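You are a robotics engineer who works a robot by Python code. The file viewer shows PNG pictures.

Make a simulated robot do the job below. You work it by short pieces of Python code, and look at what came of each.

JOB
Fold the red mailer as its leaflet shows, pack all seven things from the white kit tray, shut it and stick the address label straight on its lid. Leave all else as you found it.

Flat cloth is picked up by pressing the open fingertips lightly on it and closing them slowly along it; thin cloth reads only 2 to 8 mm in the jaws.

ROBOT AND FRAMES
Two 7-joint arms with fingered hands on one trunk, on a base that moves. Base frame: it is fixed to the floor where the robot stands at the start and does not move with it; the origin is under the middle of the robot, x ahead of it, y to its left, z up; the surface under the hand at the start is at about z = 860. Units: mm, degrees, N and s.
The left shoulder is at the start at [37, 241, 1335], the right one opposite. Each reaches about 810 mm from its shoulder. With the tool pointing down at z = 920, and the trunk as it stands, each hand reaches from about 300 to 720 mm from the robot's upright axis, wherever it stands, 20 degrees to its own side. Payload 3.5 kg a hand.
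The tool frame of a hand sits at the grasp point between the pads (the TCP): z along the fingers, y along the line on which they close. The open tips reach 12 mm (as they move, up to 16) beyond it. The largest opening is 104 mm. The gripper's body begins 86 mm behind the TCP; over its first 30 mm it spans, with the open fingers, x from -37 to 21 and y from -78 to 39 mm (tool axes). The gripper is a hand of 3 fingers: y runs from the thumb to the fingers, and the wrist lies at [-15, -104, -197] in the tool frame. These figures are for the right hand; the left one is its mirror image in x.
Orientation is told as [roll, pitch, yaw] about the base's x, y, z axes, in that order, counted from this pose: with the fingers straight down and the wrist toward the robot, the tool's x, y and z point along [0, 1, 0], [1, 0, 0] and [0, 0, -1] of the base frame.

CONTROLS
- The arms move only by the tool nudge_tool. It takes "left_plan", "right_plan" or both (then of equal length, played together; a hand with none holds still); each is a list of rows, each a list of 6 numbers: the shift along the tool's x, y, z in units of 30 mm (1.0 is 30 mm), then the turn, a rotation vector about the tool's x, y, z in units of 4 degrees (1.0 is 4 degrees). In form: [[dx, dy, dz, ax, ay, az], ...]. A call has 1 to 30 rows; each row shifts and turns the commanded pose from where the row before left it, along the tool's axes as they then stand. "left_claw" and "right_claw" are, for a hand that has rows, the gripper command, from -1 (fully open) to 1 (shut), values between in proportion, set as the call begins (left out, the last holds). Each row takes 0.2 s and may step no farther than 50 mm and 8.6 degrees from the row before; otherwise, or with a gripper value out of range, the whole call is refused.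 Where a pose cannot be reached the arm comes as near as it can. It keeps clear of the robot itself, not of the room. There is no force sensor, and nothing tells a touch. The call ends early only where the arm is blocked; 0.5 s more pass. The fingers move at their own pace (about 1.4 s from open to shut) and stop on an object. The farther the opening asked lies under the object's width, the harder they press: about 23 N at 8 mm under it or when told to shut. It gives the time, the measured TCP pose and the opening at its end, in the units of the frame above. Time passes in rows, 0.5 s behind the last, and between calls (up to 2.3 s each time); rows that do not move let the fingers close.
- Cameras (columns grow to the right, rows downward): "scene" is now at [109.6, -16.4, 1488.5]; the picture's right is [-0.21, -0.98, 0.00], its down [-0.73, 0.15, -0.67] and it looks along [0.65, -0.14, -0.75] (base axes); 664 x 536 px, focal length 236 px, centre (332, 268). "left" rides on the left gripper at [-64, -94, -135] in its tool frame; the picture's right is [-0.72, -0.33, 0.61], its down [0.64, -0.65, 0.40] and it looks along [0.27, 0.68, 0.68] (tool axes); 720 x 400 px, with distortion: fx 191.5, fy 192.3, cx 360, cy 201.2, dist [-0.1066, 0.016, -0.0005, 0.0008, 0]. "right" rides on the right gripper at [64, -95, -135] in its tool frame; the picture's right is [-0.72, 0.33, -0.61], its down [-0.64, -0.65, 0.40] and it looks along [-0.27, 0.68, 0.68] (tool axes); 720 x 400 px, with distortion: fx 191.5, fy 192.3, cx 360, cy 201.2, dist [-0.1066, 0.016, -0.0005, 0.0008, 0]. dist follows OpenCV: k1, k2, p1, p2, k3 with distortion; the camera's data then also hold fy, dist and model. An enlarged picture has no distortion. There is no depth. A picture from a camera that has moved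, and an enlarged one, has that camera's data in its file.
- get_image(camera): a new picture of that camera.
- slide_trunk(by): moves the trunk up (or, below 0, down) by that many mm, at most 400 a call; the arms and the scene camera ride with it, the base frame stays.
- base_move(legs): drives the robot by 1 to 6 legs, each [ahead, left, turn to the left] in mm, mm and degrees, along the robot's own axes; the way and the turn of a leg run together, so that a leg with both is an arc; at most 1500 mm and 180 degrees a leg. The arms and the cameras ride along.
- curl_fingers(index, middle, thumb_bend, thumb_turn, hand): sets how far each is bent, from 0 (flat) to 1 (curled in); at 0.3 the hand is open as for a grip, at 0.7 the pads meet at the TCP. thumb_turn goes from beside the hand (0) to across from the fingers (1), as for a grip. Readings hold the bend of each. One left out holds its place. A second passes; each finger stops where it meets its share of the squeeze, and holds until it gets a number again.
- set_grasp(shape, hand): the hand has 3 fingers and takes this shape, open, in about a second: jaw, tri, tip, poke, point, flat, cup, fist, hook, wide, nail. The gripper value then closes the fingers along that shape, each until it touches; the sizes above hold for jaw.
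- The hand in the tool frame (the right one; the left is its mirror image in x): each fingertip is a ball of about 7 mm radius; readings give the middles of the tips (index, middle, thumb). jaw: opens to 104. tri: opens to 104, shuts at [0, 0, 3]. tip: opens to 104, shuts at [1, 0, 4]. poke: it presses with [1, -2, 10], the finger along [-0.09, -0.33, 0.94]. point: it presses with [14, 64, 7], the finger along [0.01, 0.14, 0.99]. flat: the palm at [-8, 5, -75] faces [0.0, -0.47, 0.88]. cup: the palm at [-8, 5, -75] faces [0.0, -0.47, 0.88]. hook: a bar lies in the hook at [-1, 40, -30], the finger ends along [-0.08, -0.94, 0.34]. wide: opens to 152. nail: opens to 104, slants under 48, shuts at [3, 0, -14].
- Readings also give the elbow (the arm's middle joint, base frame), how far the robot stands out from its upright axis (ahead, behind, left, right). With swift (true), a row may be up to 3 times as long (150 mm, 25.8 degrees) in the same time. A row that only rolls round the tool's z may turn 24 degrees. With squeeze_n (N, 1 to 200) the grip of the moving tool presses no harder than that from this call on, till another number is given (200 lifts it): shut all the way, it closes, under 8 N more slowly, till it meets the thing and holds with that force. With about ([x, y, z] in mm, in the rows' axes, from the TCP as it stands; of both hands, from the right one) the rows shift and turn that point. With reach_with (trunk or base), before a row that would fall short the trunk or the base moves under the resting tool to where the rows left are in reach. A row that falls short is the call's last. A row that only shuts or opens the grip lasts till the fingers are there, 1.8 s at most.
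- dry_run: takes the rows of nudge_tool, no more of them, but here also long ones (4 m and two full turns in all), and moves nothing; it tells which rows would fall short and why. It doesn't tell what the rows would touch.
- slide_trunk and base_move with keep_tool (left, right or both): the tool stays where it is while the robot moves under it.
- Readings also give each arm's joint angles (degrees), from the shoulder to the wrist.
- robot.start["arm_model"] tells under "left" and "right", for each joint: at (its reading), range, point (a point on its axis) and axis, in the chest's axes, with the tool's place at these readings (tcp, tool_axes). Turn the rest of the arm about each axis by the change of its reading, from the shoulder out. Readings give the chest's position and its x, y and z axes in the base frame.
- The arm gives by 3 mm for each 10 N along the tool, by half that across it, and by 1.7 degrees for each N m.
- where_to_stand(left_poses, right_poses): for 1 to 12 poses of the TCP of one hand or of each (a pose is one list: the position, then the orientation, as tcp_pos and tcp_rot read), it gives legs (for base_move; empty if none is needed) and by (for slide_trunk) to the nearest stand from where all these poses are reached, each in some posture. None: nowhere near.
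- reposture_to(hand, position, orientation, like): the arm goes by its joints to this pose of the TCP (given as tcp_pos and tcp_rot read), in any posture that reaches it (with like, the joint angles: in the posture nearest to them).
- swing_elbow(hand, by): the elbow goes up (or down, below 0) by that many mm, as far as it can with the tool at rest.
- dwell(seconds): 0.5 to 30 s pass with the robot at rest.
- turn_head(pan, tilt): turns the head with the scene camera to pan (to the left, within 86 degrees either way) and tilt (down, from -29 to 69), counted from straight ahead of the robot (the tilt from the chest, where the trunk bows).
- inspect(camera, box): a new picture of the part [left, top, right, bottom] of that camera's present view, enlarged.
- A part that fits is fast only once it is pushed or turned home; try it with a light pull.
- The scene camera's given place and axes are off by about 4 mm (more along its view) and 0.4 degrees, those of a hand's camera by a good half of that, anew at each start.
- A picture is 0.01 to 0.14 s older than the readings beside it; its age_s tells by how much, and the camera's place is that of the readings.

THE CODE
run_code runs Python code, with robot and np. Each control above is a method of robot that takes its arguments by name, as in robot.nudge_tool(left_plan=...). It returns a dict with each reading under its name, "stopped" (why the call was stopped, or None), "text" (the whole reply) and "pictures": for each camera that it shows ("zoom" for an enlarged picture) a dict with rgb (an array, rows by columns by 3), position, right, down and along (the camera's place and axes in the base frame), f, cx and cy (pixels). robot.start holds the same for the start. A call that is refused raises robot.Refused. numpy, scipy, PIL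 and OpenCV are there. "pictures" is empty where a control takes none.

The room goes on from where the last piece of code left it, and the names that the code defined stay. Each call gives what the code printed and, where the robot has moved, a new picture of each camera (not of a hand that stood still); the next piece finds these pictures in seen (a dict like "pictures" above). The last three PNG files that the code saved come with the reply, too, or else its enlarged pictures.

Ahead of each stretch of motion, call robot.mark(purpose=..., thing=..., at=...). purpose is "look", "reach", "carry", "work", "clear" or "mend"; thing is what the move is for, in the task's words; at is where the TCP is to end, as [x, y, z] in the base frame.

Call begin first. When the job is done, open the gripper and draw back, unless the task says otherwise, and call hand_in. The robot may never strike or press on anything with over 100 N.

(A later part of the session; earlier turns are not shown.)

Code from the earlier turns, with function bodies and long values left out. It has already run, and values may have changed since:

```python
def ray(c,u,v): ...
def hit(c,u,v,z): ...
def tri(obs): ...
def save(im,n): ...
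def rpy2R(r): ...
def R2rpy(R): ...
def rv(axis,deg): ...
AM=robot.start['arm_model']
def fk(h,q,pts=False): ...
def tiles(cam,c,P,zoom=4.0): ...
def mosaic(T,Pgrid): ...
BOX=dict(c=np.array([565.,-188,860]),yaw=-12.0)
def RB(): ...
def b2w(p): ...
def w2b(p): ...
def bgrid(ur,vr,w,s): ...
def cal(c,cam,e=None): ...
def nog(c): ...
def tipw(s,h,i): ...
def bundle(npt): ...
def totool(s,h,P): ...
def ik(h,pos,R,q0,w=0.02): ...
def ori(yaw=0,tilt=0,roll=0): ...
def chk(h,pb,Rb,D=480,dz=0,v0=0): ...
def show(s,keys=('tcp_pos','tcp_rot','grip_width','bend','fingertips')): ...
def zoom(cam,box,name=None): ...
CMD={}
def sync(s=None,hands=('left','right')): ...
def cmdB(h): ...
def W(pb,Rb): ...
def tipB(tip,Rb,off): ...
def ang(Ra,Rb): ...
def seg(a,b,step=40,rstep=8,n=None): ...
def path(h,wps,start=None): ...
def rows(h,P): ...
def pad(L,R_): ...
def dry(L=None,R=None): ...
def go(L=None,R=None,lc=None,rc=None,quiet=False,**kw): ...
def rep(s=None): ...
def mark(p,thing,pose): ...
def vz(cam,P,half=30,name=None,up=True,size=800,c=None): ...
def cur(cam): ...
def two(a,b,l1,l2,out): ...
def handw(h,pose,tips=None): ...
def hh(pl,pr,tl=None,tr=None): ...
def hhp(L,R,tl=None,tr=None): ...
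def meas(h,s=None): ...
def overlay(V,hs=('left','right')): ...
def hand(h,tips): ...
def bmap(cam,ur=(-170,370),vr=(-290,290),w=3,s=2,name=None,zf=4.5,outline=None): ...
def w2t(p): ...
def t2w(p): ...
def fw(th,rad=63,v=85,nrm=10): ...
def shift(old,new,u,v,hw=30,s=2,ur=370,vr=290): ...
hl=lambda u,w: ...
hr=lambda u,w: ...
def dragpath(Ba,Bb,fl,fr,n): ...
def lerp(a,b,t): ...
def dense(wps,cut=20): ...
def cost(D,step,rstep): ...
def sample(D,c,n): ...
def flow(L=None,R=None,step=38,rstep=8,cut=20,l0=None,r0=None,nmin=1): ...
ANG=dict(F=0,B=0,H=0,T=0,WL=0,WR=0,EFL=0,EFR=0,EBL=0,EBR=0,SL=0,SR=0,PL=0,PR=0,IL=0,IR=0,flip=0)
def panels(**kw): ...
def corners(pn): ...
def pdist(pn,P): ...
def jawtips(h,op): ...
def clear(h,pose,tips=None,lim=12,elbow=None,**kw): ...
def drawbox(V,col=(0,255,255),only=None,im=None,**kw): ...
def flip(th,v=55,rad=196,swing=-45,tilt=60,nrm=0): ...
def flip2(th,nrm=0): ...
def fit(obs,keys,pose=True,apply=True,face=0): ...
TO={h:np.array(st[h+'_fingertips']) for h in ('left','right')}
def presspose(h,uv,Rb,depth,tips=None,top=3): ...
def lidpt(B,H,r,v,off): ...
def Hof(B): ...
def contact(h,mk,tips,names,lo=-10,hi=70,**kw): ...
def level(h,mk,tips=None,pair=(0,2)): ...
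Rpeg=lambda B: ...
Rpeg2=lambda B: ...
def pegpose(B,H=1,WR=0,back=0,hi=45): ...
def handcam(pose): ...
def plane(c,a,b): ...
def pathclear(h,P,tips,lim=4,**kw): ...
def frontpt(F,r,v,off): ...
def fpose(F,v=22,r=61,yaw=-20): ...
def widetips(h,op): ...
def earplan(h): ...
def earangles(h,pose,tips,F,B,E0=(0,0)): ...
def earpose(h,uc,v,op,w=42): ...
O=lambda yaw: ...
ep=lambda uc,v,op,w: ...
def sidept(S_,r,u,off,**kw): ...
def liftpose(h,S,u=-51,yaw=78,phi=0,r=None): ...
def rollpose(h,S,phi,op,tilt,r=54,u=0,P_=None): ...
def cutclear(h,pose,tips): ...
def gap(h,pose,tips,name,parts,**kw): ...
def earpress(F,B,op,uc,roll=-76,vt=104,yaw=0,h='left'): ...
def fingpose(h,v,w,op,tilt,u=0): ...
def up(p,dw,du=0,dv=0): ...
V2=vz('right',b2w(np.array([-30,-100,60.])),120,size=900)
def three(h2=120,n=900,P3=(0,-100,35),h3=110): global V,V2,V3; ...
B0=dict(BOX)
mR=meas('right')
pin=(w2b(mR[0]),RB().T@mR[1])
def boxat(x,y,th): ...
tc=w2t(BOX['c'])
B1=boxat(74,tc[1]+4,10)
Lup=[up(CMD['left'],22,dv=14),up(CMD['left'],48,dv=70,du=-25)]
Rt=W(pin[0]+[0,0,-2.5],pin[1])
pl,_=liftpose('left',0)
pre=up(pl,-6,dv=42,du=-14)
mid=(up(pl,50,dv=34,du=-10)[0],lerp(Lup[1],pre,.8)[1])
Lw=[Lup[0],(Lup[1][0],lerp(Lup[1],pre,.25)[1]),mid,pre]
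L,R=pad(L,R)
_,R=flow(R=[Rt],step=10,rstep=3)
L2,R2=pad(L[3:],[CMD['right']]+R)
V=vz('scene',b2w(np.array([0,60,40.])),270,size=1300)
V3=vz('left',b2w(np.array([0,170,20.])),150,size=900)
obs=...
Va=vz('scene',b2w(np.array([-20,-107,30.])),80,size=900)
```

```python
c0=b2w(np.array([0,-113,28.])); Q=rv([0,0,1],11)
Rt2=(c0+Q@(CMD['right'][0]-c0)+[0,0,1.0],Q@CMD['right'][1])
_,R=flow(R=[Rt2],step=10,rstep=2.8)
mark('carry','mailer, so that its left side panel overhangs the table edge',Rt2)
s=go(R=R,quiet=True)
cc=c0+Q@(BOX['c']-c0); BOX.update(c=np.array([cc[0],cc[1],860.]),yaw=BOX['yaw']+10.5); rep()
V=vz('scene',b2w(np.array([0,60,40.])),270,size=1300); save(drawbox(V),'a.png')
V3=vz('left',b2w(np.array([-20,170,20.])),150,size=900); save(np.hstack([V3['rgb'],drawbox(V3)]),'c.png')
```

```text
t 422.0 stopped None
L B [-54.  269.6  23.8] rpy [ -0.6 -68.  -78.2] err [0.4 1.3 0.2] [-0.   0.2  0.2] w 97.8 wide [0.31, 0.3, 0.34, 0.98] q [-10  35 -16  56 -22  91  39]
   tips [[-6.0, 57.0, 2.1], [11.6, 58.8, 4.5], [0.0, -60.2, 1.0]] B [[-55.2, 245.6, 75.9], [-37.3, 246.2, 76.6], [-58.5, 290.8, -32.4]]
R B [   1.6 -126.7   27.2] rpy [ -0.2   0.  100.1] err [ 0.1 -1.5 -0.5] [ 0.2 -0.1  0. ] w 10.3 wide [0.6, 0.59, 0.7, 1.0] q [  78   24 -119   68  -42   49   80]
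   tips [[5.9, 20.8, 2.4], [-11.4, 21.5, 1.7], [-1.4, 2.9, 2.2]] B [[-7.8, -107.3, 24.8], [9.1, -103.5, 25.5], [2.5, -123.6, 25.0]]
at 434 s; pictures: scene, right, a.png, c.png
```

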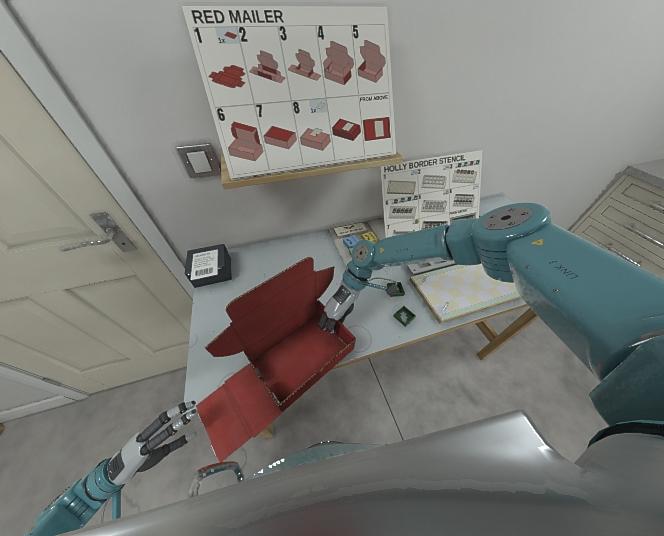

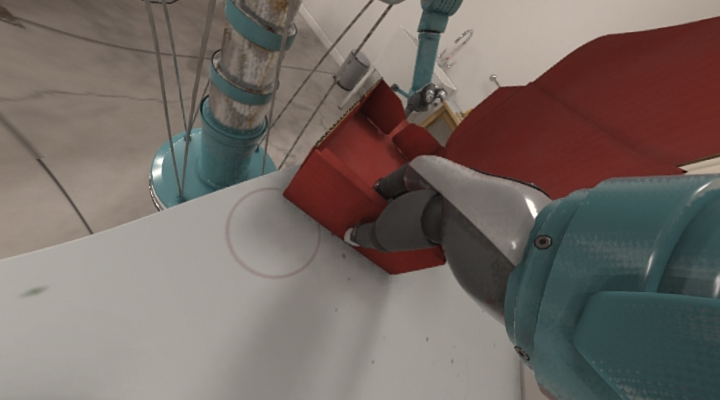

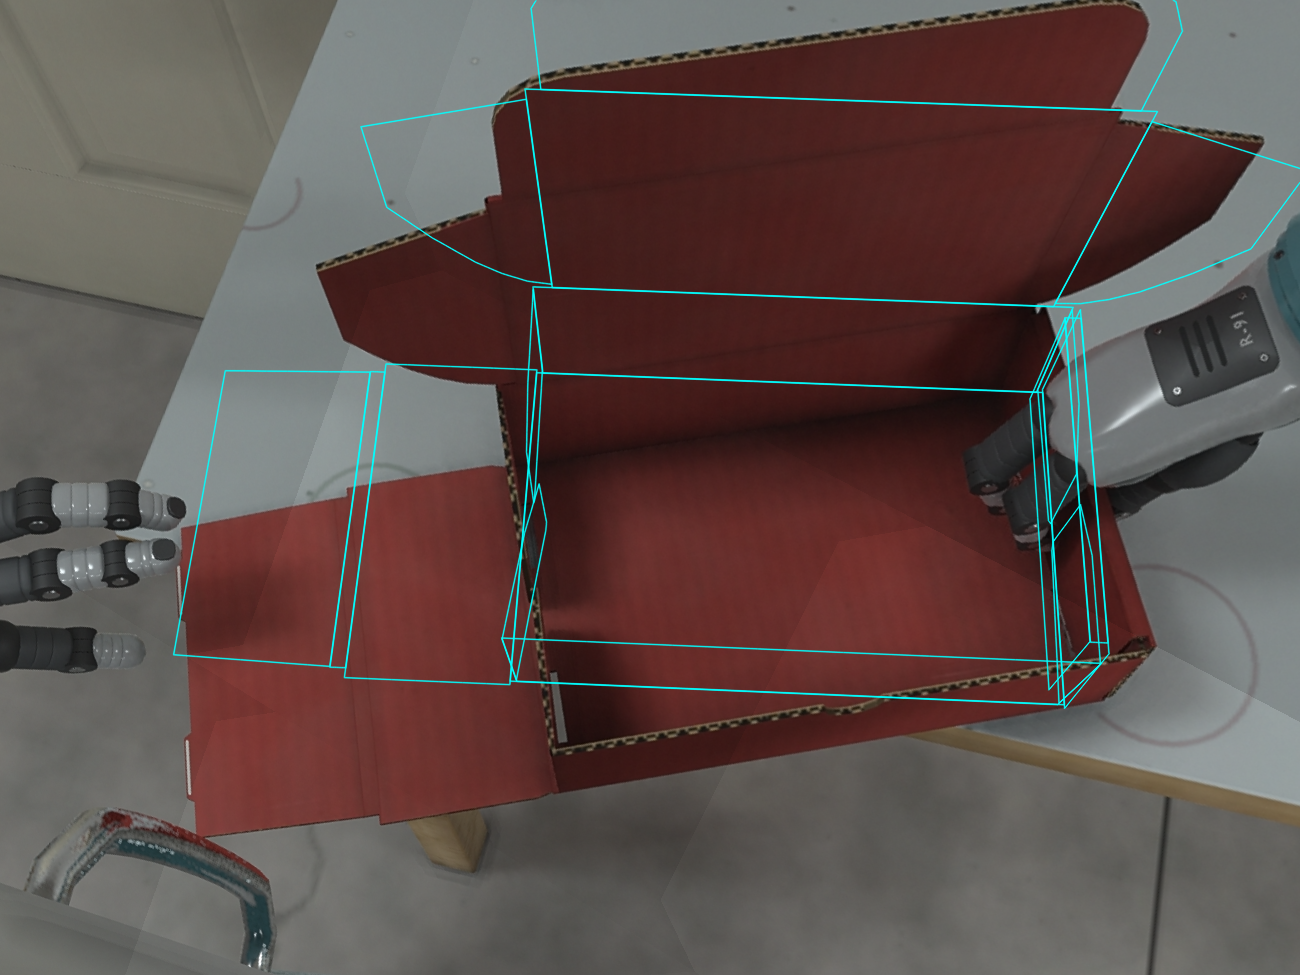

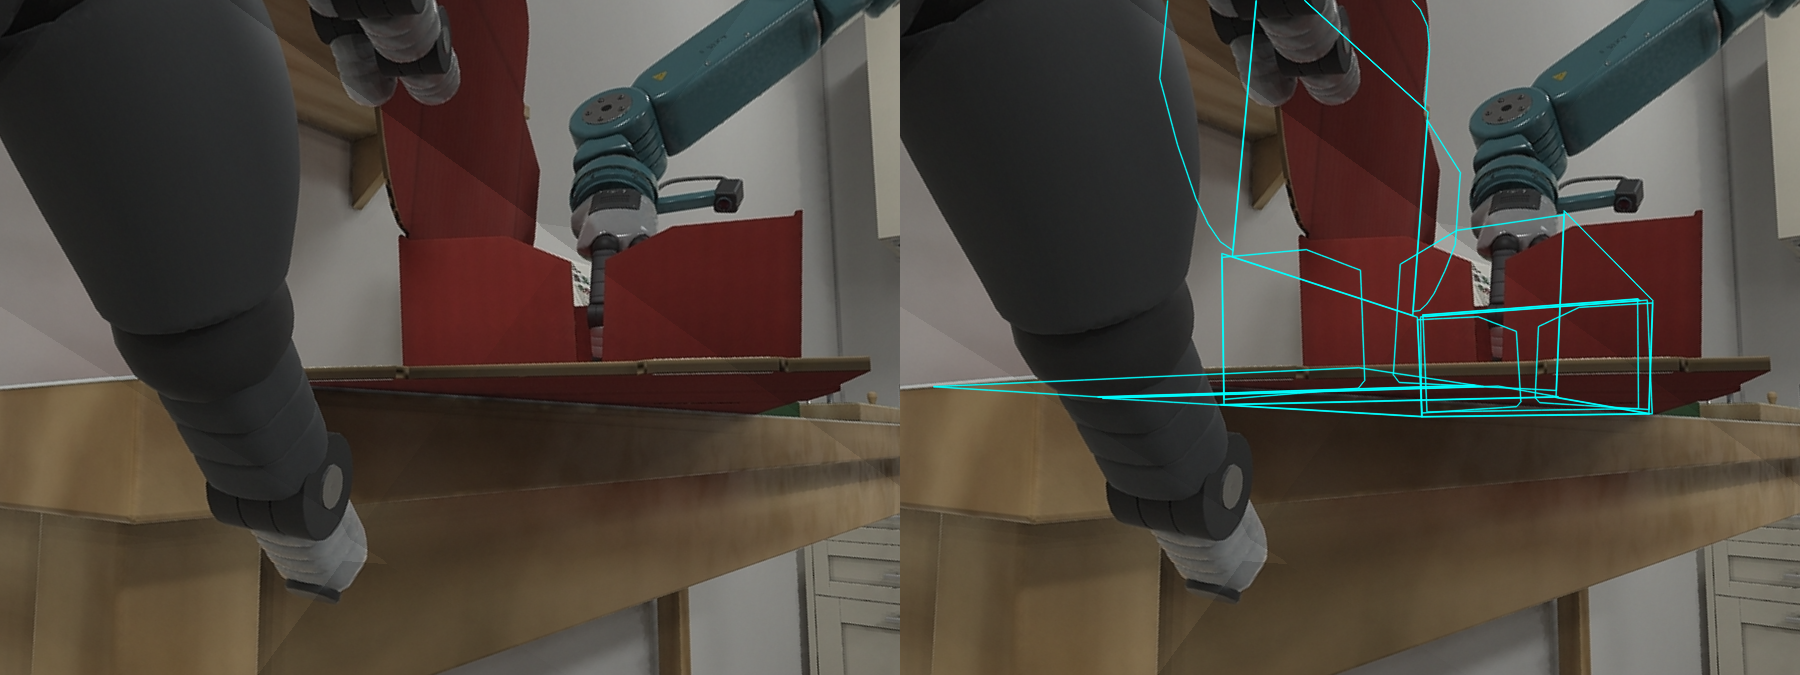

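```python
obs=[(V,'front',(68.7,112.7),(553,750)),(V,'back',(69,112.7),(498,386)),(V,'outerL',(69.5,-75.3),(380,824)),(V,'outerL',(69.5,75.3),(347,489)),(V,'innerL',(66.5,68.5),(181,529)),(V,'innerL',(66.5,-68.5),(197,836)),(V,'wingL',(59.5,117.5),(318,267)),(V,'outerR',(0,-75.3),(1104,699)),(V,'outerR',(69.5,-75.3),(1153,645)),(V,'wingR',(59.5,117.5),(1263,141)),
(V3,'front',(68.7,112.7),(800,211)),(V3,'back',(69,112.7),(402,236)),(V3,'earBL',(69.5,52),(571,262)),(V3,'earFL',(69.5,52),(607,259)),(V3,'innerL',(66.5,-68.5),(868,363))]
fit(obs,['F','B','H','EFL','EBL','SL']); print(w2t(BOX['c']),BOX['yaw']+6.15)
for nm,a,b in (('FL top',(553,750),(800,211)),('BL top',(498,386),(402,236)),('flap corner',(197,836),(868,363))):
    print(nm,w2b(tri([(V,*a),(V3,*b)])[0] if isinstance(tri([(V,*a),(V3,*b)]),tuple) else tri([(V,*a),(V3,*b)])))
rep()
```

```text
shift [-22.4  -2.9  12.4] {'F': 86.7, 'B': 88.1, 'H': 6.6, 'EFL': 96.5, 'EBL': 92.3, 'SL': -0.0} res [1.1 0.8 1.1 0.8 0.8 0.9 0.5 0.6 0.6 0.2 1.1 0.5 0.2 0.  0.4]
[50.7  2.1  0. ] 23.293444650663936
FL top [-77.7 112.1  69.9]
BL top [ 76.2 112.   70.7]
flap corner [-68.  259.    1.1]
t 422.0 stopped None
L B [ 27.5 273.   23.8] rpy [ -0.6 -68.  -90.5] err [0.6 1.2 0.2] [0.  0.2 0.2] w 97.8 wide [0.31, 0.3, 0.34, 0.98] q [-10  35 -16  56 -22  91  39]
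   tips [[-6.0, 57.0, 2.1], [11.6, 58.8, 4.5], [0.0, -60.2, 1.0]] B [[21.3, 249.8, 75.9], [38.8, 246.6, 76.6], [27.7, 294.6, -32.4]]
R B [  -3.  -126.    27.2] rpy [-0.2  0.  87.8] err [-0.2 -1.5 -0.5] [ 0.2 -0.1  0. ] w 10.3 wide [0.6, 0.59, 0.7, 1.0] q [  78   24 -119   68  -42   49   80]
   tips [[5.9, 20.8, 2.4], [-11.4, 21.5, 1.7], [-1.4, 2.9, 2.2]] B [[-8.1, -105.0, 24.8], [9.2, -105.0, 25.5], [-1.5, -123.2, 25.0]]
at 434 s; pictures: none, as the robot has not moved
```

```python
print(np.array(AM['left']['range']).tolist())
Rb=ori(88,-3); pr,bot=presspose('right',(-2,-88),Rb,8); print(w2b(pr[0]),bot,clear('right',up(pr,8),TO['right'],lim=15))
_,R=flow(R=[W((-2,-112,27),ori(88,-1)),up(pr,16),pr],step=12,cut=10); R=[CMD['right']]+R
LP=[liftpose('left',S,u=-8,yaw=86) for S in (0,8,18,30,45,60,72,82)]
for p,kw in LP: print(kw['SL'],w2b(p[0]).round(0),clear('left',p,TO['left'],lim=12,**kw),hh(p,pr,TO['left'],TO['right']))
pre=up(LP[0][0],-6)
L,_=flow(L=[up(pre,0,dv=25,du=4),pre],step=14); print(len(L),len(R),pathclear('left',L,TO['left'],lim=15))
dry(L=L+[p for p,_ in LP]); dry(R=R)
RL=[rollpose('left',S,phi,56,t) for S,phi,t in [(28,2,62),(45,4,48),(70,6,40),(88,12,32),(90,30,28),(90,62,24)]]
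for p,kw in RL: print(kw,w2b(p[0]).round(0),clear('left',p,widetips('left',56),lim=12,**kw),hh(p,pr,widetips('left',56),TO['right']))
dry(L=[p for p,_ in RL]+[fingpose('left',56,54,56,11),W((0,108,31),ori(-90,0))])
```

```text
[[-66.0, 170.0], [-23.0, 147.0], [-147.0, 147.0], [2.0, 144.0], [-164.0, 164.0], [-115.0, 115.0], [-172.0, 172.0]]
[ -2. -88.  10.] [2.1 0.  8. ] {'floor:indextip': 2.1, 'floor:middletip': -0.0, 'earFR:thumb': 7.4, 'earBR:thumb': 9.7, 'wingR:wrist': 7.6, 'wingR:flange': 9.3, 'outerR:thumb': -0.8, 'outerR:thumbtip': 12.8, 'spineR:thumb': 0.7, 'innerR:thumb': 5.9, 'table:middletip': 3.0}
0 [ -7. 221.  31.] {'innerL:thumb': 0.2, 'innerL:thumbtip': 0.8} (218.1, 'indextip', 'index')
8 [ -7. 223.  51.] {'innerL:thumb': 0.8, 'innerL:thumbtip': 0.8} (225.4, 'indextip', 'index')
18 [ -7. 221.  78.] {'innerL:thumb': 0.2, 'innerL:thumbtip': 0.2} (230.8, 'indextip', 'index')
30 [ -7. 211. 108.] {'innerL:thumb': 1.5, 'innerL:thumbtip': 0.5} (233.4, 'indextip', 'index')
45 [ -7. 191. 138.] {'innerL:thumb': 4.0, 'innerL:thumbtip': 0.9} (223.0, 'indextip', 'palm')
60 [ -7. 165. 161.] {'innerL:thumb': 8.2, 'innerL:thumbtip': 0.9} (207.6, 'indextip', 'palm')
72 [ -7. 140. 173.] {'innerL:thumb': 11.1, 'innerL:thumbtip': 0.9} (189.4, 'indextip', 'palm')
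82 [ -6. 116. 179.] {'innerL:thumbtip': 0.9} (172.6, 'indextip', 'palm')
5 6 {'innerL:thumb': (3.4, 4), 'innerL:thumbtip': (6.8, 4)}
every row is in reach
left fingertips at the last pose, as now bent (base frame): [[416.0, -77.0, 1087.0], [432.0, -72.0, 1088.0], [399.0, -18.0, 987.0]]
every row is in reach
right fingertips at the last pose, as now bent (base frame): [[462.0, -223.0, 865.0], [478.0, -217.0, 866.0], [471.0, -239.0, 867.0]]
{'SL': 28, 'PL': 1.2, 'IL': 0.8} [ -2. 260.  19.] {'innerL:index': 0.0, 'innerL:indextip': 0.0, 'innerL:middle': 0.3, 'innerL:middletip': 0.3} (253.4, 'middletip', 'index')
{'SL': 45, 'PL': 2.4, 'IL': 1.6} [ -2. 245.  61.] {'innerL:index': 0.5, 'innerL:indextip': 0.5, 'innerL:middle': 0.7, 'innerL:middletip': 0.7} (239.2, 'indextip', 'index')
{'SL': 70, 'PL': 3.5999999999999996, 'IL': 2.4000000000000004} [ -2. 196. 103.] {'innerL:index': 0.7, 'innerL:indextip': 0.7, 'innerL:middle': 0.7, 'innerL:middletip': 0.7} (201.1, 'indextip', 'index')
{'SL': 88, 'PL': 7.199999999999999, 'IL': 4.800000000000001} [ -2. 149. 117.] {'innerL:index': 2.3, 'innerL:indextip': 0.4, 'innerL:middle': 2.2, 'innerL:middletip': 0.0} (161.2, 'indextip', 'index')
{'SL': 90, 'PL': 18.0, 'IL': 12.0} [ -2. 129. 116.] {'innerL:index': 7.2, 'innerL:indextip': 1.4, 'innerL:middle': 7.1, 'innerL:middletip': 1.0} (140.5, 'indextip', 'index')
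{'SL': 90, 'PL': 37.199999999999996, 'IL': 24.800000000000004} [ -2. 103. 100.] {'outerL:thumbtip': 11.8, 'spineL:thumbtip': 11.5, 'innerL:indextip': 1.4, 'innerL:middletip': 1.0} (108.3, 'indextip', 'index')
every row is in reach
left fingertips at the last pose, as now bent (base frame): [[429.0, -108.0, 888.0], [446.0, -105.0, 887.0], [400.0, 5.0, 890.0]]
at 438 s; pictures: scene
```

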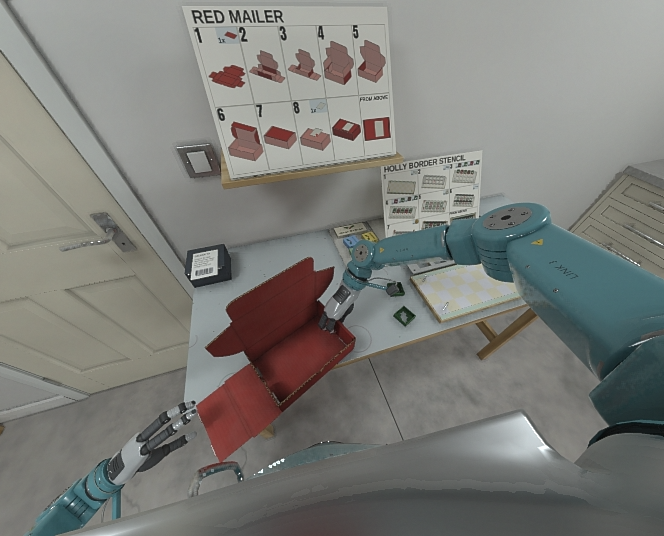

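```python
Rb=ori(86,-1); pr,bot=presspose('right',(-3,-90.5),Rb,8); print(bot,clear('right',up(pr,8),TO['right'],lim=8))
_,R=flow(R=[W((-3,-112,27),ori(87,0)),up(pr,16),pr],step=12,cut=10); R=[CMD['right']]+R
mark('reach','left side panel of the mailer',pre)
s=go(L=L,R=R,rc=1-2*104/152)
V=vz('scene',b2w(np.array([0,40,40.])),250,size=1300); save(drawbox(V),'a.png')
Va=vz('scene',b2w(np.array([-20,-107,30.])),80,size=900); Vb=vz('right',b2w(np.array([-30,-110,50.])),90,size=900); save(np.hstack([Va['rgb'],Vb['rgb']]),'b.png')
```

```text
[2.1 0.  3.9] {'floor:indextip': 2.1, 'floor:middletip': 0.0, 'outerR:thumb': 3.3, 'spineR:thumb': 3.3, 'table:middletip': 3.0}
t 440.4 stopped None
L B [ -5.6 223.9  24.5] rpy [  0.3 -67.9 -86.2] err [ 1.4  2.4 -0.1] [ 0.1 -0.1  0. ] w 104.0 wide [0.31, 0.3, 0.34, 0.98] q [-18  30 -15  70 -22  78  35]
   tips [[-6.0, 57.0, 2.1], [11.6, 58.8, 4.5], [1.7, -60.6, 1.4]] B [[-10.1, 200.1, 76.5], [7.7, 198.5, 77.3], [-5.3, 245.4, -32.2]]
R B [ -3.3 -92.   13.3] rpy [-0.1  0.1 85.8] err [-0.3 -1.5  5.4] [ 0.9 -0.2 -0.2] w 92.1 wide [0.28, 0.35, 0.37, 0.99] q [  77   21 -120   70  -44   44   84]
   tips [[6.4, 63.0, 0.6], [-10.9, 52.2, 1.7], [-0.1, -50.3, 2.7]] B [[-5.1, -28.7, 12.6], [11.4, -40.8, 11.5], [-6.9, -142.2, 10.7]]
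at 443 s; pictures: scene, right, left, a.png, b.png
```

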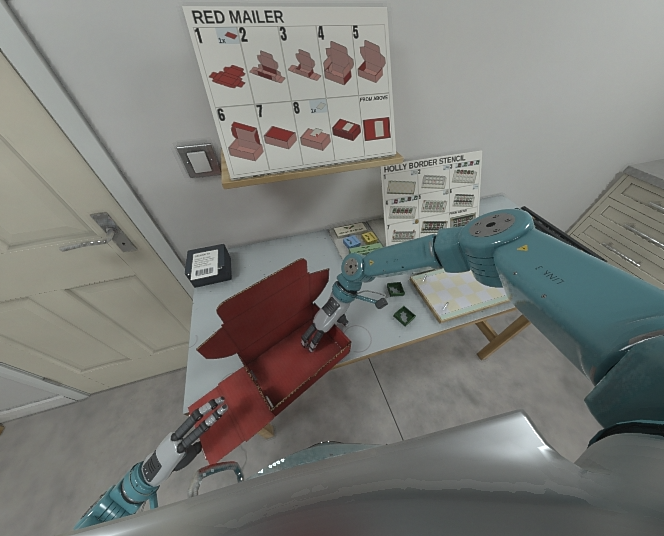

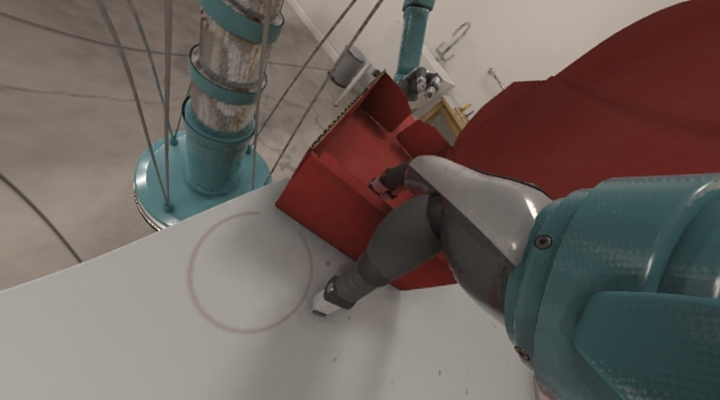

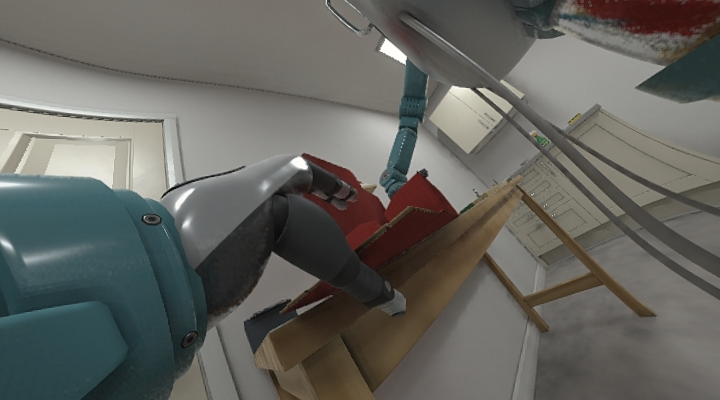

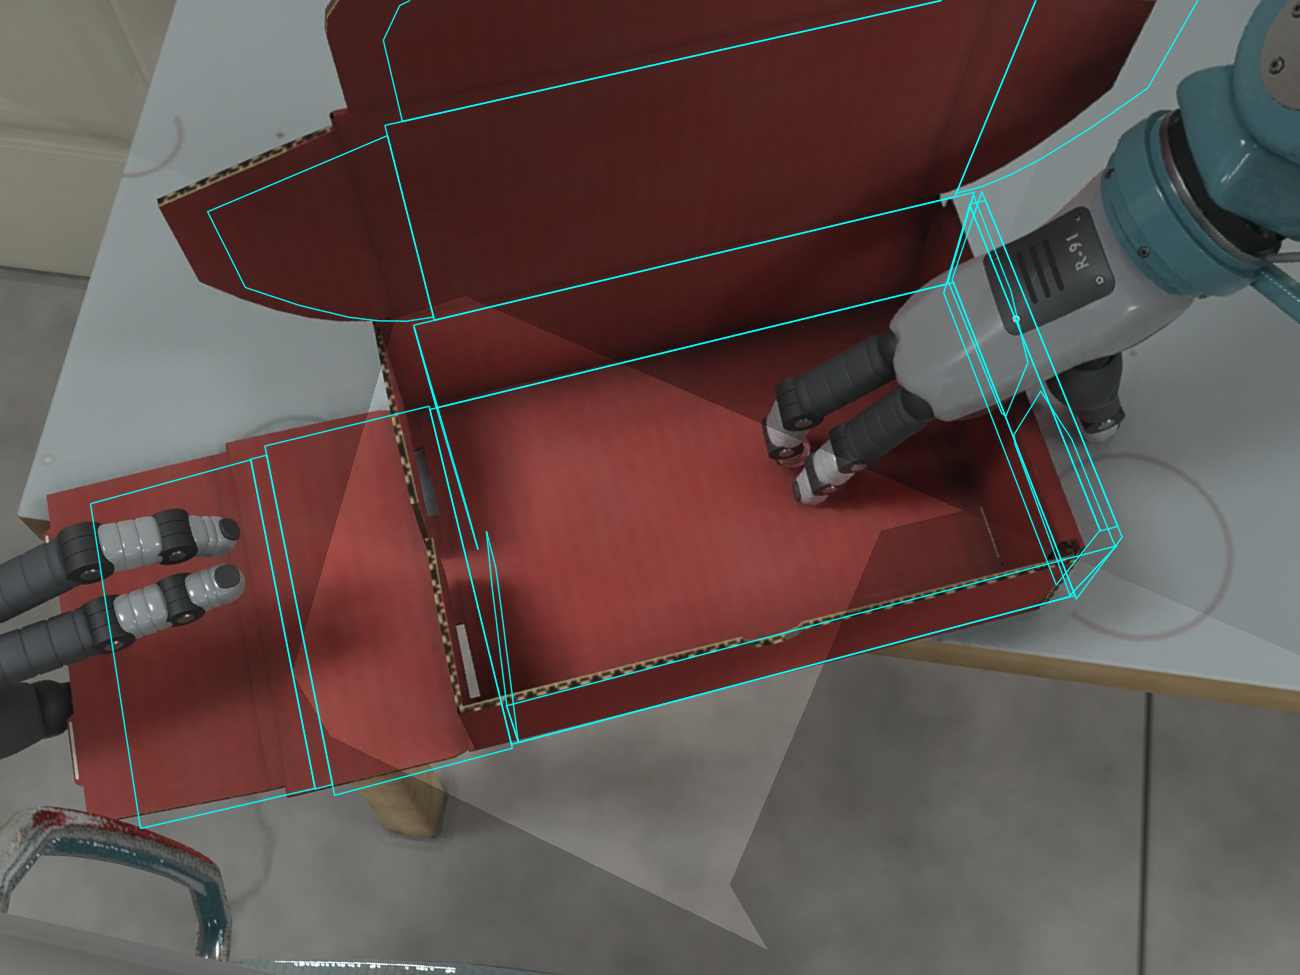

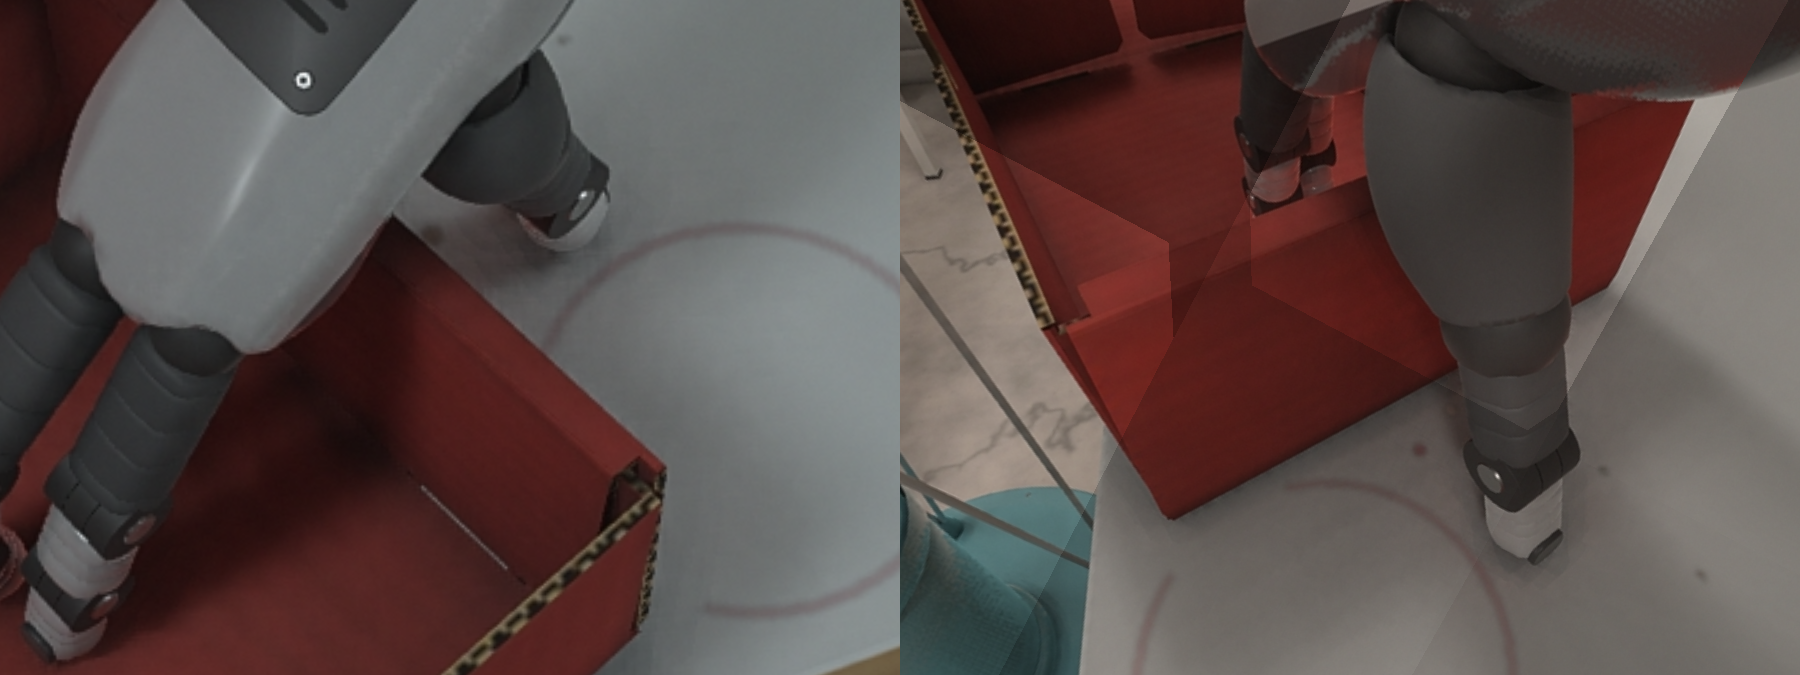

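```python
obs=[(V,'front',(68.7,112.7),(461,710)),(V,'back',(69,112.7),(375,322)),(V,'outerL',(69.5,-75.3),(287,796)),(V,'outerL',(69.5,75.3),(226,444)),(V,'innerL',(66.5,68.5),(48,496)),(V,'wingL',(59.5,117.5),(159,204)),(V,'outerR',(0,-75.3),(1042,608)),(V,'outerR',(69.5,-75.3),(1083,545)),(V,'front',(0,112.7),(471,750))]
fit(obs,['F','B','SL']); print(w2t(BOX['c']),BOX['yaw']+6.15); rep()
print(clear('left',meas('left'),lim=12),clear('right',meas('right'),lim=12))
LP=[liftpose('left',S,u=-8,yaw=86) for S in (10,20,32,45,60,72,84)]
for p,kw in LP: print(kw['SL'],w2b(p[0]).round(0),clear('left',p,TO['left'],lim=12,**kw))
dry(L=[p for p,_ in LP])
```

```text
shift [ 1.2 15.  -0.6] {'F': 86.9, 'B': 86.8, 'SL': 3.3} res [0.3 1.2 1.2 0.5 0.1 0.5 1.3 1.1 2.6]
[45.9 16.3  0. ] 22.73946324395314
t 440.4 stopped None
L B [ -8.8 208.8  24.5] rpy [  0.3 -67.9 -85.7] err [ 1.4  2.4 -0.1] [ 0.1 -0.1  0. ] w 104.0 wide [0.31, 0.3, 0.34, 0.98] q [-18  30 -15  70 -22  78  35]
   tips [[-6.0, 57.0, 2.1], [11.6, 58.8, 4.5], [1.7, -60.6, 1.4]] B [[-13.0, 185.0, 76.5], [4.8, 183.5, 77.3], [-8.7, 230.4, -32.2]]
R B [  -3.5 -107.    13.3] rpy [-0.1  0.1 86.3] err [-0.3 -1.5  5.4] [ 0.9 -0.2 -0.2] w 92.1 wide [0.28, 0.35, 0.37, 0.99] q [  77   21 -120   70  -44   44   84]
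   tips [[6.4, 63.0, 0.6], [-10.9, 52.2, 1.7], [-0.1, -50.3, 2.7]] B [[-5.8, -43.8, 12.6], [10.8, -55.7, 11.5], [-6.6, -157.3, 10.7]]
{'innerL:thumb': 2.4} {'floor:indextip': 2.3, 'floor:middletip': 1.2, 'table:thumbtip': 2.1}
10 [ -7. 223.  57.] {'innerL:thumb': 0.6, 'innerL:thumbtip': 0.6}
20 [ -7. 219.  84.] {'innerL:thumb': 0.2, 'innerL:thumbtip': 0.2}
32 [ -7. 209. 112.] {'innerL:thumb': 2.2, 'innerL:thumbtip': 1.0}
45 [ -7. 191. 138.] {'innerL:thumb': 4.0, 'innerL:thumbtip': 0.9}
60 [ -7. 165. 161.] {'innerL:thumb': 8.2, 'innerL:thumbtip': 0.9}
72 [ -7. 140. 173.] {'innerL:thumb': 11.1, 'innerL:thumbtip': 0.9}
84 [ -6. 112. 179.] {'innerL:thumbtip': 0.9}
every row is in reach
left fingertips at the last pose, as now bent (base frame): [[415.0, -67.0, 1087.0], [431.0, -62.0, 1088.0], [399.0, -9.0, 988.0]]
at 443 s; pictures: scene
```

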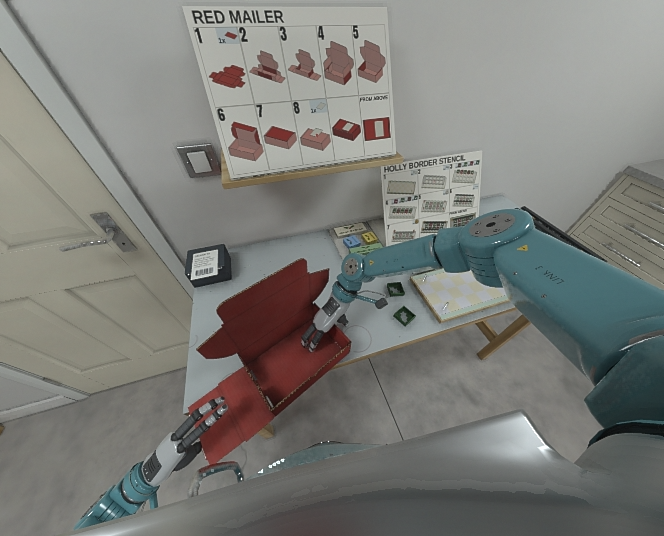

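```python
L1,_=flow(L=[p for p,_ in LP],step=20,cut=15)
back=[LP[4][0],liftpose('left',44,u=-6,yaw=88)[0],W((-4,245,112),ori(-89,60)),W((-2,272,72),ori(-90,57))]
L2,_=flow(L=back,l0=L1[-1],step=26,cut=22)
for S in (32,40,48): print(S,pathclear('left',L2[3:],TO['left'],lim=10,SL=S))
print([w2b(p[0]).round(0).tolist() for p in L2])
pr2=up(CMD['right'],-4)
Ls=L1+[L1[-1]]*3+L2; print(len(Ls)); dry(L=Ls)
mark('work','left side panel of the mailer',L1[-1])
s=go(L=Ls,R=[pr2])
ANG['SL']=40
V=vz('scene',b2w(np.array([0,60,40.])),250,size=1300); save(drawbox(V),'a.png')
V3=vz('left',b2w(np.array([-20,170,50.])),150,size=900); save(np.hstack([V3['rgb'],drawbox(V3)]),'c.png')
```

```text
32 {'innerL:thumb': (7.7, 0), 'innerL:thumbtip': (0.4, 0)}
40 {'innerL:thumb': (4.3, 0), 'innerL:thumbtip': (-2.7, 0)}
48 {}
[[-7.0, 135.0, 171.0], [-7.0, 158.0, 162.0], [-6.0, 179.0, 149.0], [-5.0, 199.0, 134.0], [-5.0, 221.0, 123.0], [-4.0, 242.0, 111.0], [-3.0, 258.0, 92.0], [-2.0, 272.0, 72.0]]
22
every row is in reach
left fingertips at the last pose, as now bent (base frame): [[371.0, 86.0, 978.0], [388.0, 89.0, 979.0], [358.0, 149.0, 882.0]]
t 448.2 stopped None
L B [ -0.6 271.9  71.7] rpy [ -0.5 -57.2 -89.6] err [ 1.4 -0.1 -0.3] [-0.2  0.3 -0. ] w 97.6 wide [0.31, 0.3, 0.34, 0.97] q [-33  47  -7  90 -20  68  43]
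   tips [[-6.0, 57.0, 2.1], [11.6, 58.8, 4.5], [-0.2, -58.5, 1.4]] B [[-6.3, 239.3, 118.5], [11.3, 236.3, 118.6], [-1.0, 302.4, 21.8]]
R B [  -2.7 -101.3   11.1] rpy [ 0.  -1.1 86.6] err [0.4 4.2 7.2] [ 2.1 -0.1  0.1] w 102.4 wide [0.35, 0.28, 0.33, 0.97] q [  76   21 -119   69  -43   44   83]
   tips [[5.4, 50.9, 5.4], [-11.0, 62.7, 2.9], [1.5, -59.7, 1.6]] B [[-5.1, -50.1, 6.7], [12.0, -39.3, 9.4], [-7.7, -160.8, 8.4]]
at 460 s; pictures: scene, right, left, a.png, c.png
```

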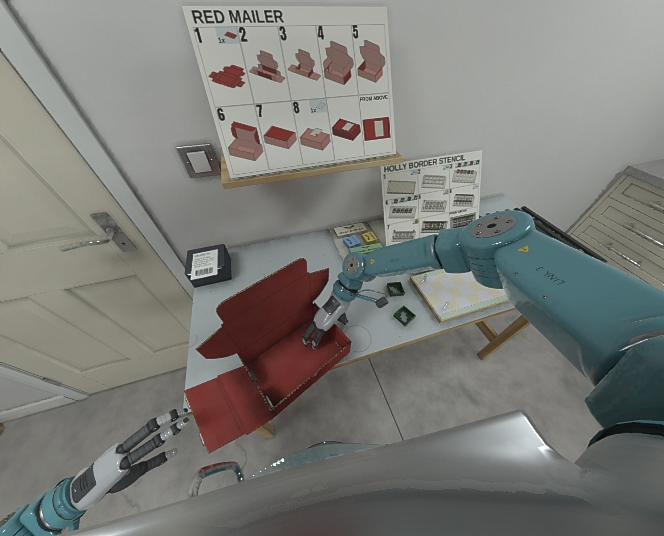

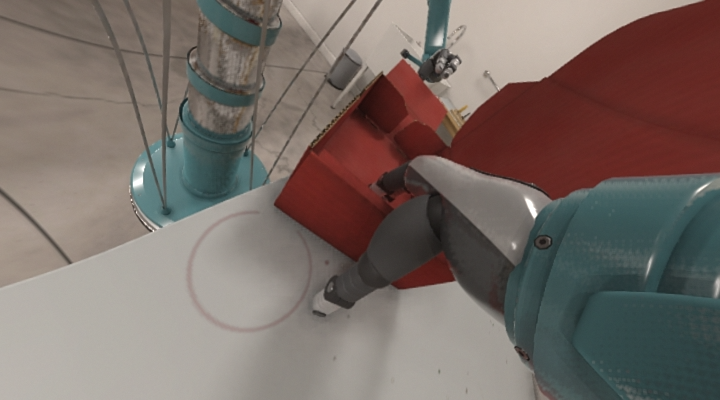

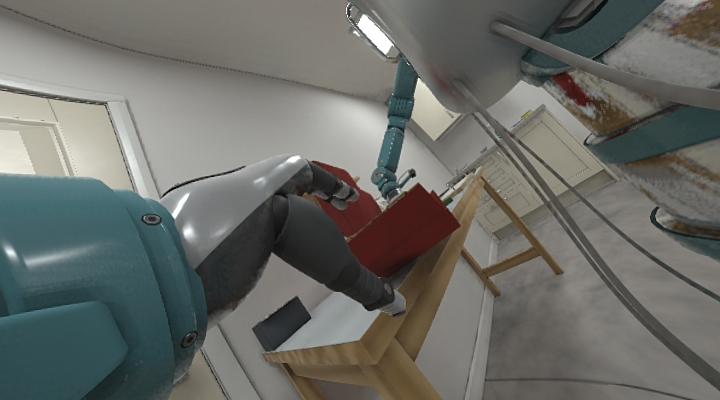

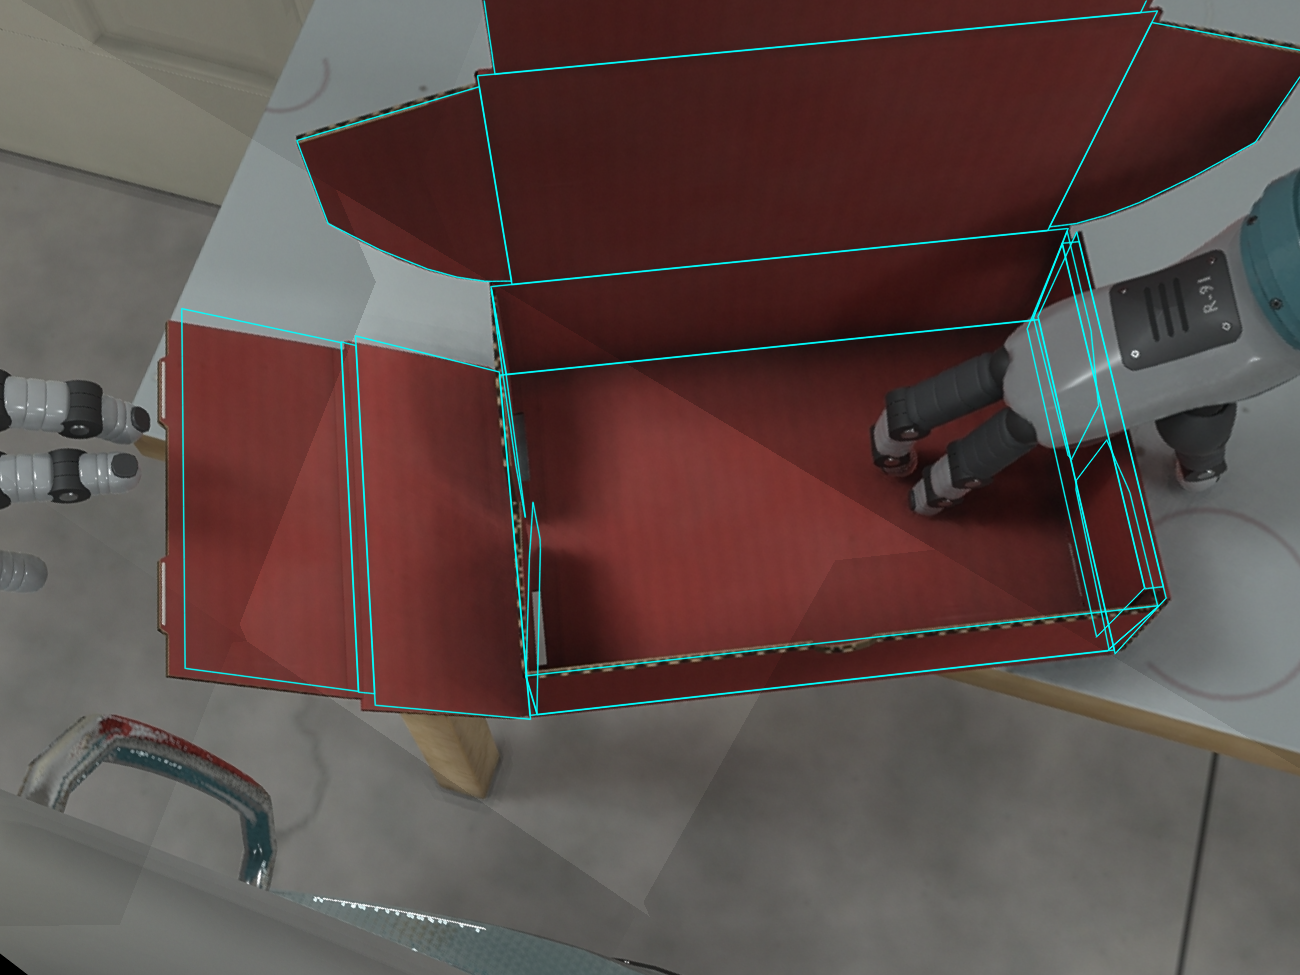

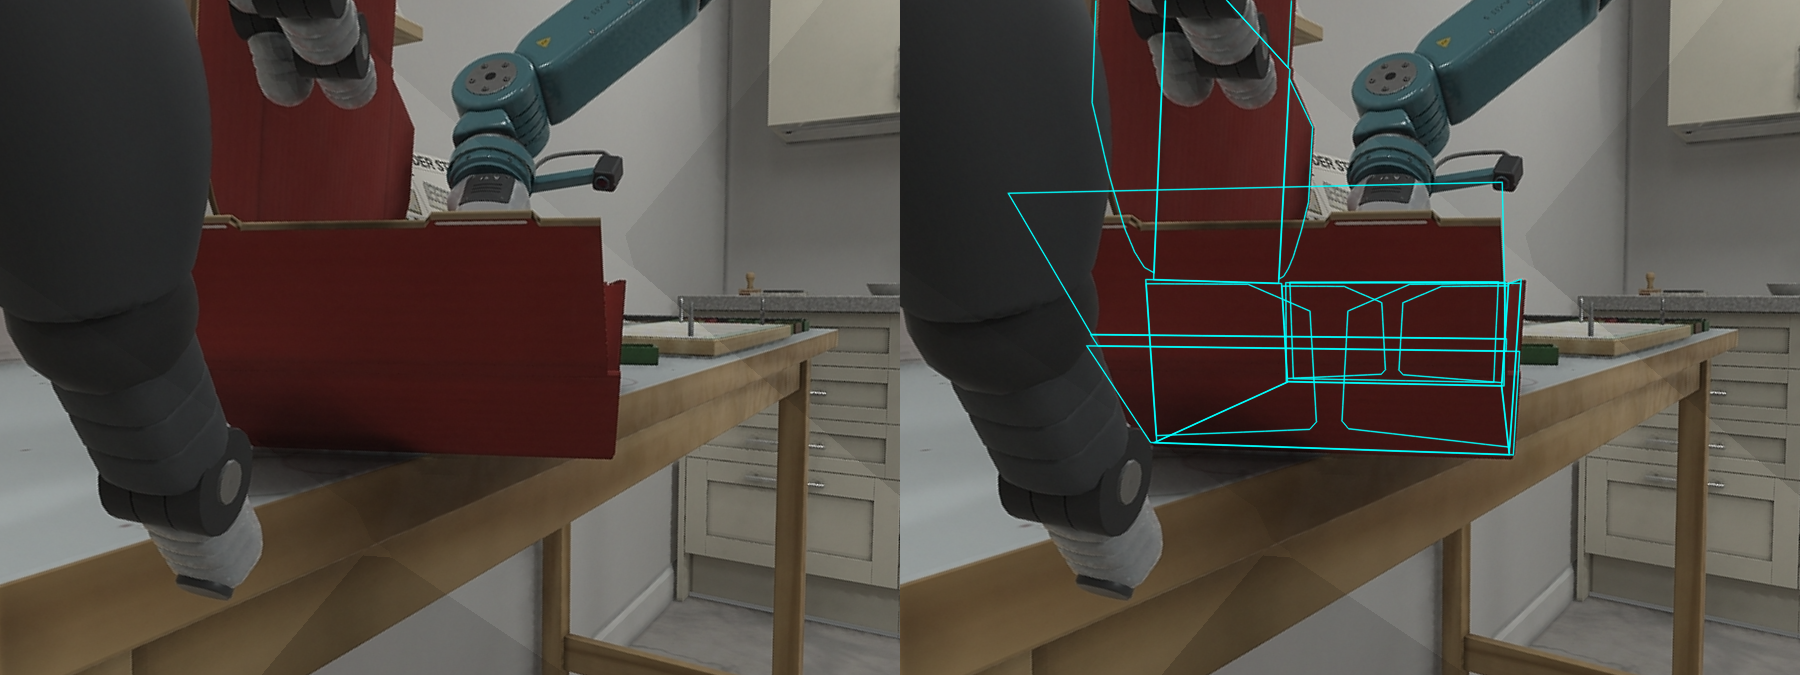

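```python
obs=[(V,'front',(68.7,112.7),(526,674)),(V,'back',(69,112.7),(491,287)),(V,'outerL',(69.5,-75.3),(361,710)),(V,'innerL',(66.5,68.5),(167,322)),(V,'innerL',(66.5,-68.5),(167,677)),(V,'wingL',(59.5,117.5),(297,138)),(V,'outerR',(0,-75.3),(1115,652)),(V,'outerR',(69.5,-75.3),(1168,598)),
(V3,'innerL',(66.5,-68.5),(601,223)),(V3,'outerL',(69.5,-75.3),(620,372)),(V3,'outerL',(0,-75.3,-1.5),(613,458)),(V3,'front',(68.7,112.7),(624,281))]
fit(obs,['F','B','SL','PL']); 
st=[(26,2,60),(34,3,55),(45,4,48),(70,6,40),(88,12,32),(90,30,28),(90,46,26),(90,62,24)]
RL=[rollpose('left',S,phi,62,t) for S,phi,t in st]
tp=widetips('left',62)
for p,kw in RL: print(kw['SL'],w2b(p[0]).round(0),clear('left',p,tp,lim=12,**kw))
La,_=flow(L=[W((-2,276,42),ori(-90,59)),RL[0][0]],step=20,cut=15)
for i,p in enumerate(La): print(w2b(p[0]).round(0),clear('left',p,widetips('left',max(62,98-18*i)),lim=15))
end=[fingpose('left',60,88,62,19,u=0),fingpose('left',54,68,62,14,u=0),fingpose('left',52,54,62,11,u=0)]
Lb,_=flow(L=[p for p,_ in RL[1:]]+end,l0=La[-1],step=15,cut=10)
print(len(La),len(Lb),{k:v for k,v in pathclear('left',Lb[-7:],tp,lim=12,SL=90,PL=70,IL=45).items() if not k.startswith('innerL')},hhp(Lb,None,tp,None))
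dry(L=La+Lb)
```

```text
shift [ 0.1 -0.1 -0.1] {'F': 86.3, 'B': 86.8, 'SL': 33.1, 'PL': 2.8} res [1.  0.6 1.  0.5 0.7 0.2 0.6 0.8 0.3 0.6 0.3 1.2]
26 [ -2. 264.  12.] {'innerL:index': 0.9, 'innerL:indextip': 0.9, 'innerL:middle': 1.2, 'innerL:middletip': 1.2}
34 [ -2. 258.  33.] {'innerL:index': 0.1, 'innerL:indextip': 0.1, 'innerL:middle': 0.4, 'innerL:middletip': 0.4}
45 [ -2. 247.  60.] {'innerL:index': 0.6, 'innerL:indextip': 0.6, 'innerL:middle': 0.9, 'innerL:middletip': 0.9}
70 [ -2. 197. 102.] {'innerL:index': 0.8, 'innerL:indextip': 0.8, 'innerL:middle': 0.8, 'innerL:middletip': 0.8}
88 [ -2. 152. 116.] {'innerL:index': 3.2, 'innerL:indextip': 0.4, 'innerL:middle': 3.1, 'innerL:middletip': 0.0}
90 [ -2. 131. 115.] {'innerL:index': 8.1, 'innerL:indextip': 1.4, 'innerL:middle': 8.0, 'innerL:middletip': 1.0}
90 [ -2. 117. 109.] {'innerL:index': 11.3, 'innerL:indextip': 1.4, 'innerL:middle': 11.2, 'innerL:middletip': 1.0}
90 [ -2. 105.  99.] {'innerL:indextip': 1.4, 'innerL:middletip': 1.0}
[ -2. 274.  57.] {'innerL:indextip': 14.2, 'innerL:middletip': 13.8}
[ -2. 274.  41.] {'innerL:indextip': 5.2, 'innerL:middletip': 4.8}
[ -2. 270.  26.] {'innerL:index': 14.1, 'innerL:indextip': 14.1, 'innerL:middle': 14.3, 'innerL:middletip': 14.3}
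[ -2. 264.  12.] {}
4 18 {'outerL:thumbtip': (2.2, 6), 'spineL:thumbtip': (10.5, 4), 'earBL:thumbtip': (9.9, 6), 'outerL:thumb': (9.5, 6), 'spineL:thumb': (10.5, 6)} (90.7, 'middletip', 'middle', 17)
every row is in reach
left fingertips at the last pose, as now bent (base frame): [[429.0, -110.0, 919.0], [446.0, -107.0, 919.0], [402.0, 1.0, 898.0]]
at 463 s; pictures: scene
```

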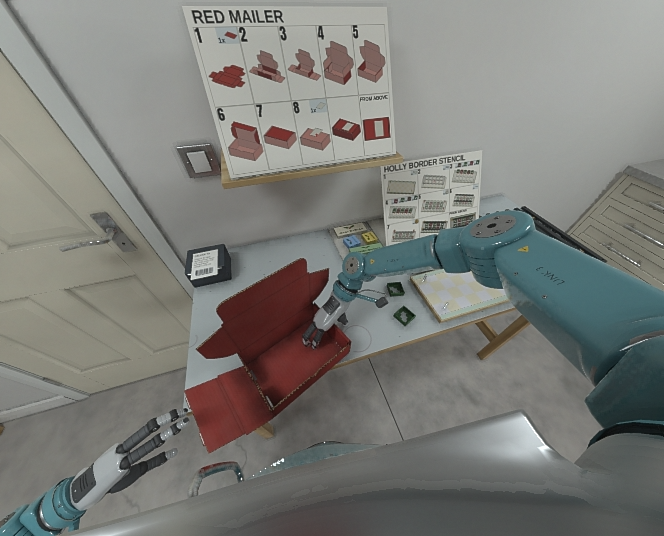

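```python
La,_=flow(L=[W((-2,282,44),ori(-90,59)),rollpose('left',29,2,62,58)[0]],step=18,cut=15)
for i,p in enumerate(La): print(w2b(p[0]).round(0),clear('left',p,widetips('left',max(62,98-18*i)),lim=15))
Lb,_=flow(L=[p for p,_ in RL[2:]]+end,l0=La[-1],step=15,cut=10)
mark('work','left side panel of the mailer',Lb[-1])
s=go(L=La+Lb,lc=1-2*62/152)
ANG.update(SL=90,PL=75,IL=41)
def threeL(n=900,h3=110):
    global V,V2,V3
    V=vz('scene',b2w(np.array([0,10,55.])),200,size=1200); save(drawbox(V),'a.png')
    V2=vz('left',b2w(np.array([-30,100,60.])),120,size=n); save(np.hstack([V2['rgb'],drawbox(V2)]),'b.png')
    V3=vz('right',b2w(np.array([0,100,35.])),h3,size=n); save(np.hstack([V3['rgb'],drawbox(V3)]),'c.png')
threeL()
```

```text
[ -2. 277.  58.] {}
[ -2. 278.  44.] {'innerL:indextip': 9.4, 'innerL:middletip': 9.0}
[ -2. 272.  31.] {'innerL:index': 13.6, 'innerL:indextip': 13.5, 'innerL:middle': 13.7, 'innerL:middletip': 13.5}
[ -2. 262.  20.] {'innerL:index': 11.4, 'innerL:indextip': 11.4, 'innerL:middle': 11.7, 'innerL:middletip': 11.7}
t 468.7 stopped None
L B [-1.7 90.7 52.5] rpy [ -0.2 -11.3 -89.9] err [0.6 0.  1.4] [-0.3  0.2  0. ] w 63.5 wide [0.46, 0.46, 0.45, 1.0] q [  73   49 -124  121   -9  -23   73]
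   tips [[-5.7, 38.8, 4.0], [10.6, 39.7, 3.9], [-0.1, -39.3, 3.8]] B [[-7.4, 51.9, 56.2], [8.9, 51.0, 56.4], [-1.9, 128.5, 41.1]]
R B [  -3.  -105.    12.5] rpy [ 0.  -1.2 86.6] err [0.1 0.4 8.6] [ 2.2 -0.1 -0. ] w 102.0 wide [0.36, 0.29, 0.3, 0.97] q [  76   21 -119   69  -43   44   83]
   tips [[6.3, 50.2, 4.7], [-11.4, 61.5, 3.2], [-0.1, -60.3, 1.7]] B [[-6.3, -54.4, 8.9], [12.0, -44.2, 10.6], [-6.5, -165.2, 9.5]]
at 469 s; pictures: scene, left, a.png, b.png, c.png
```

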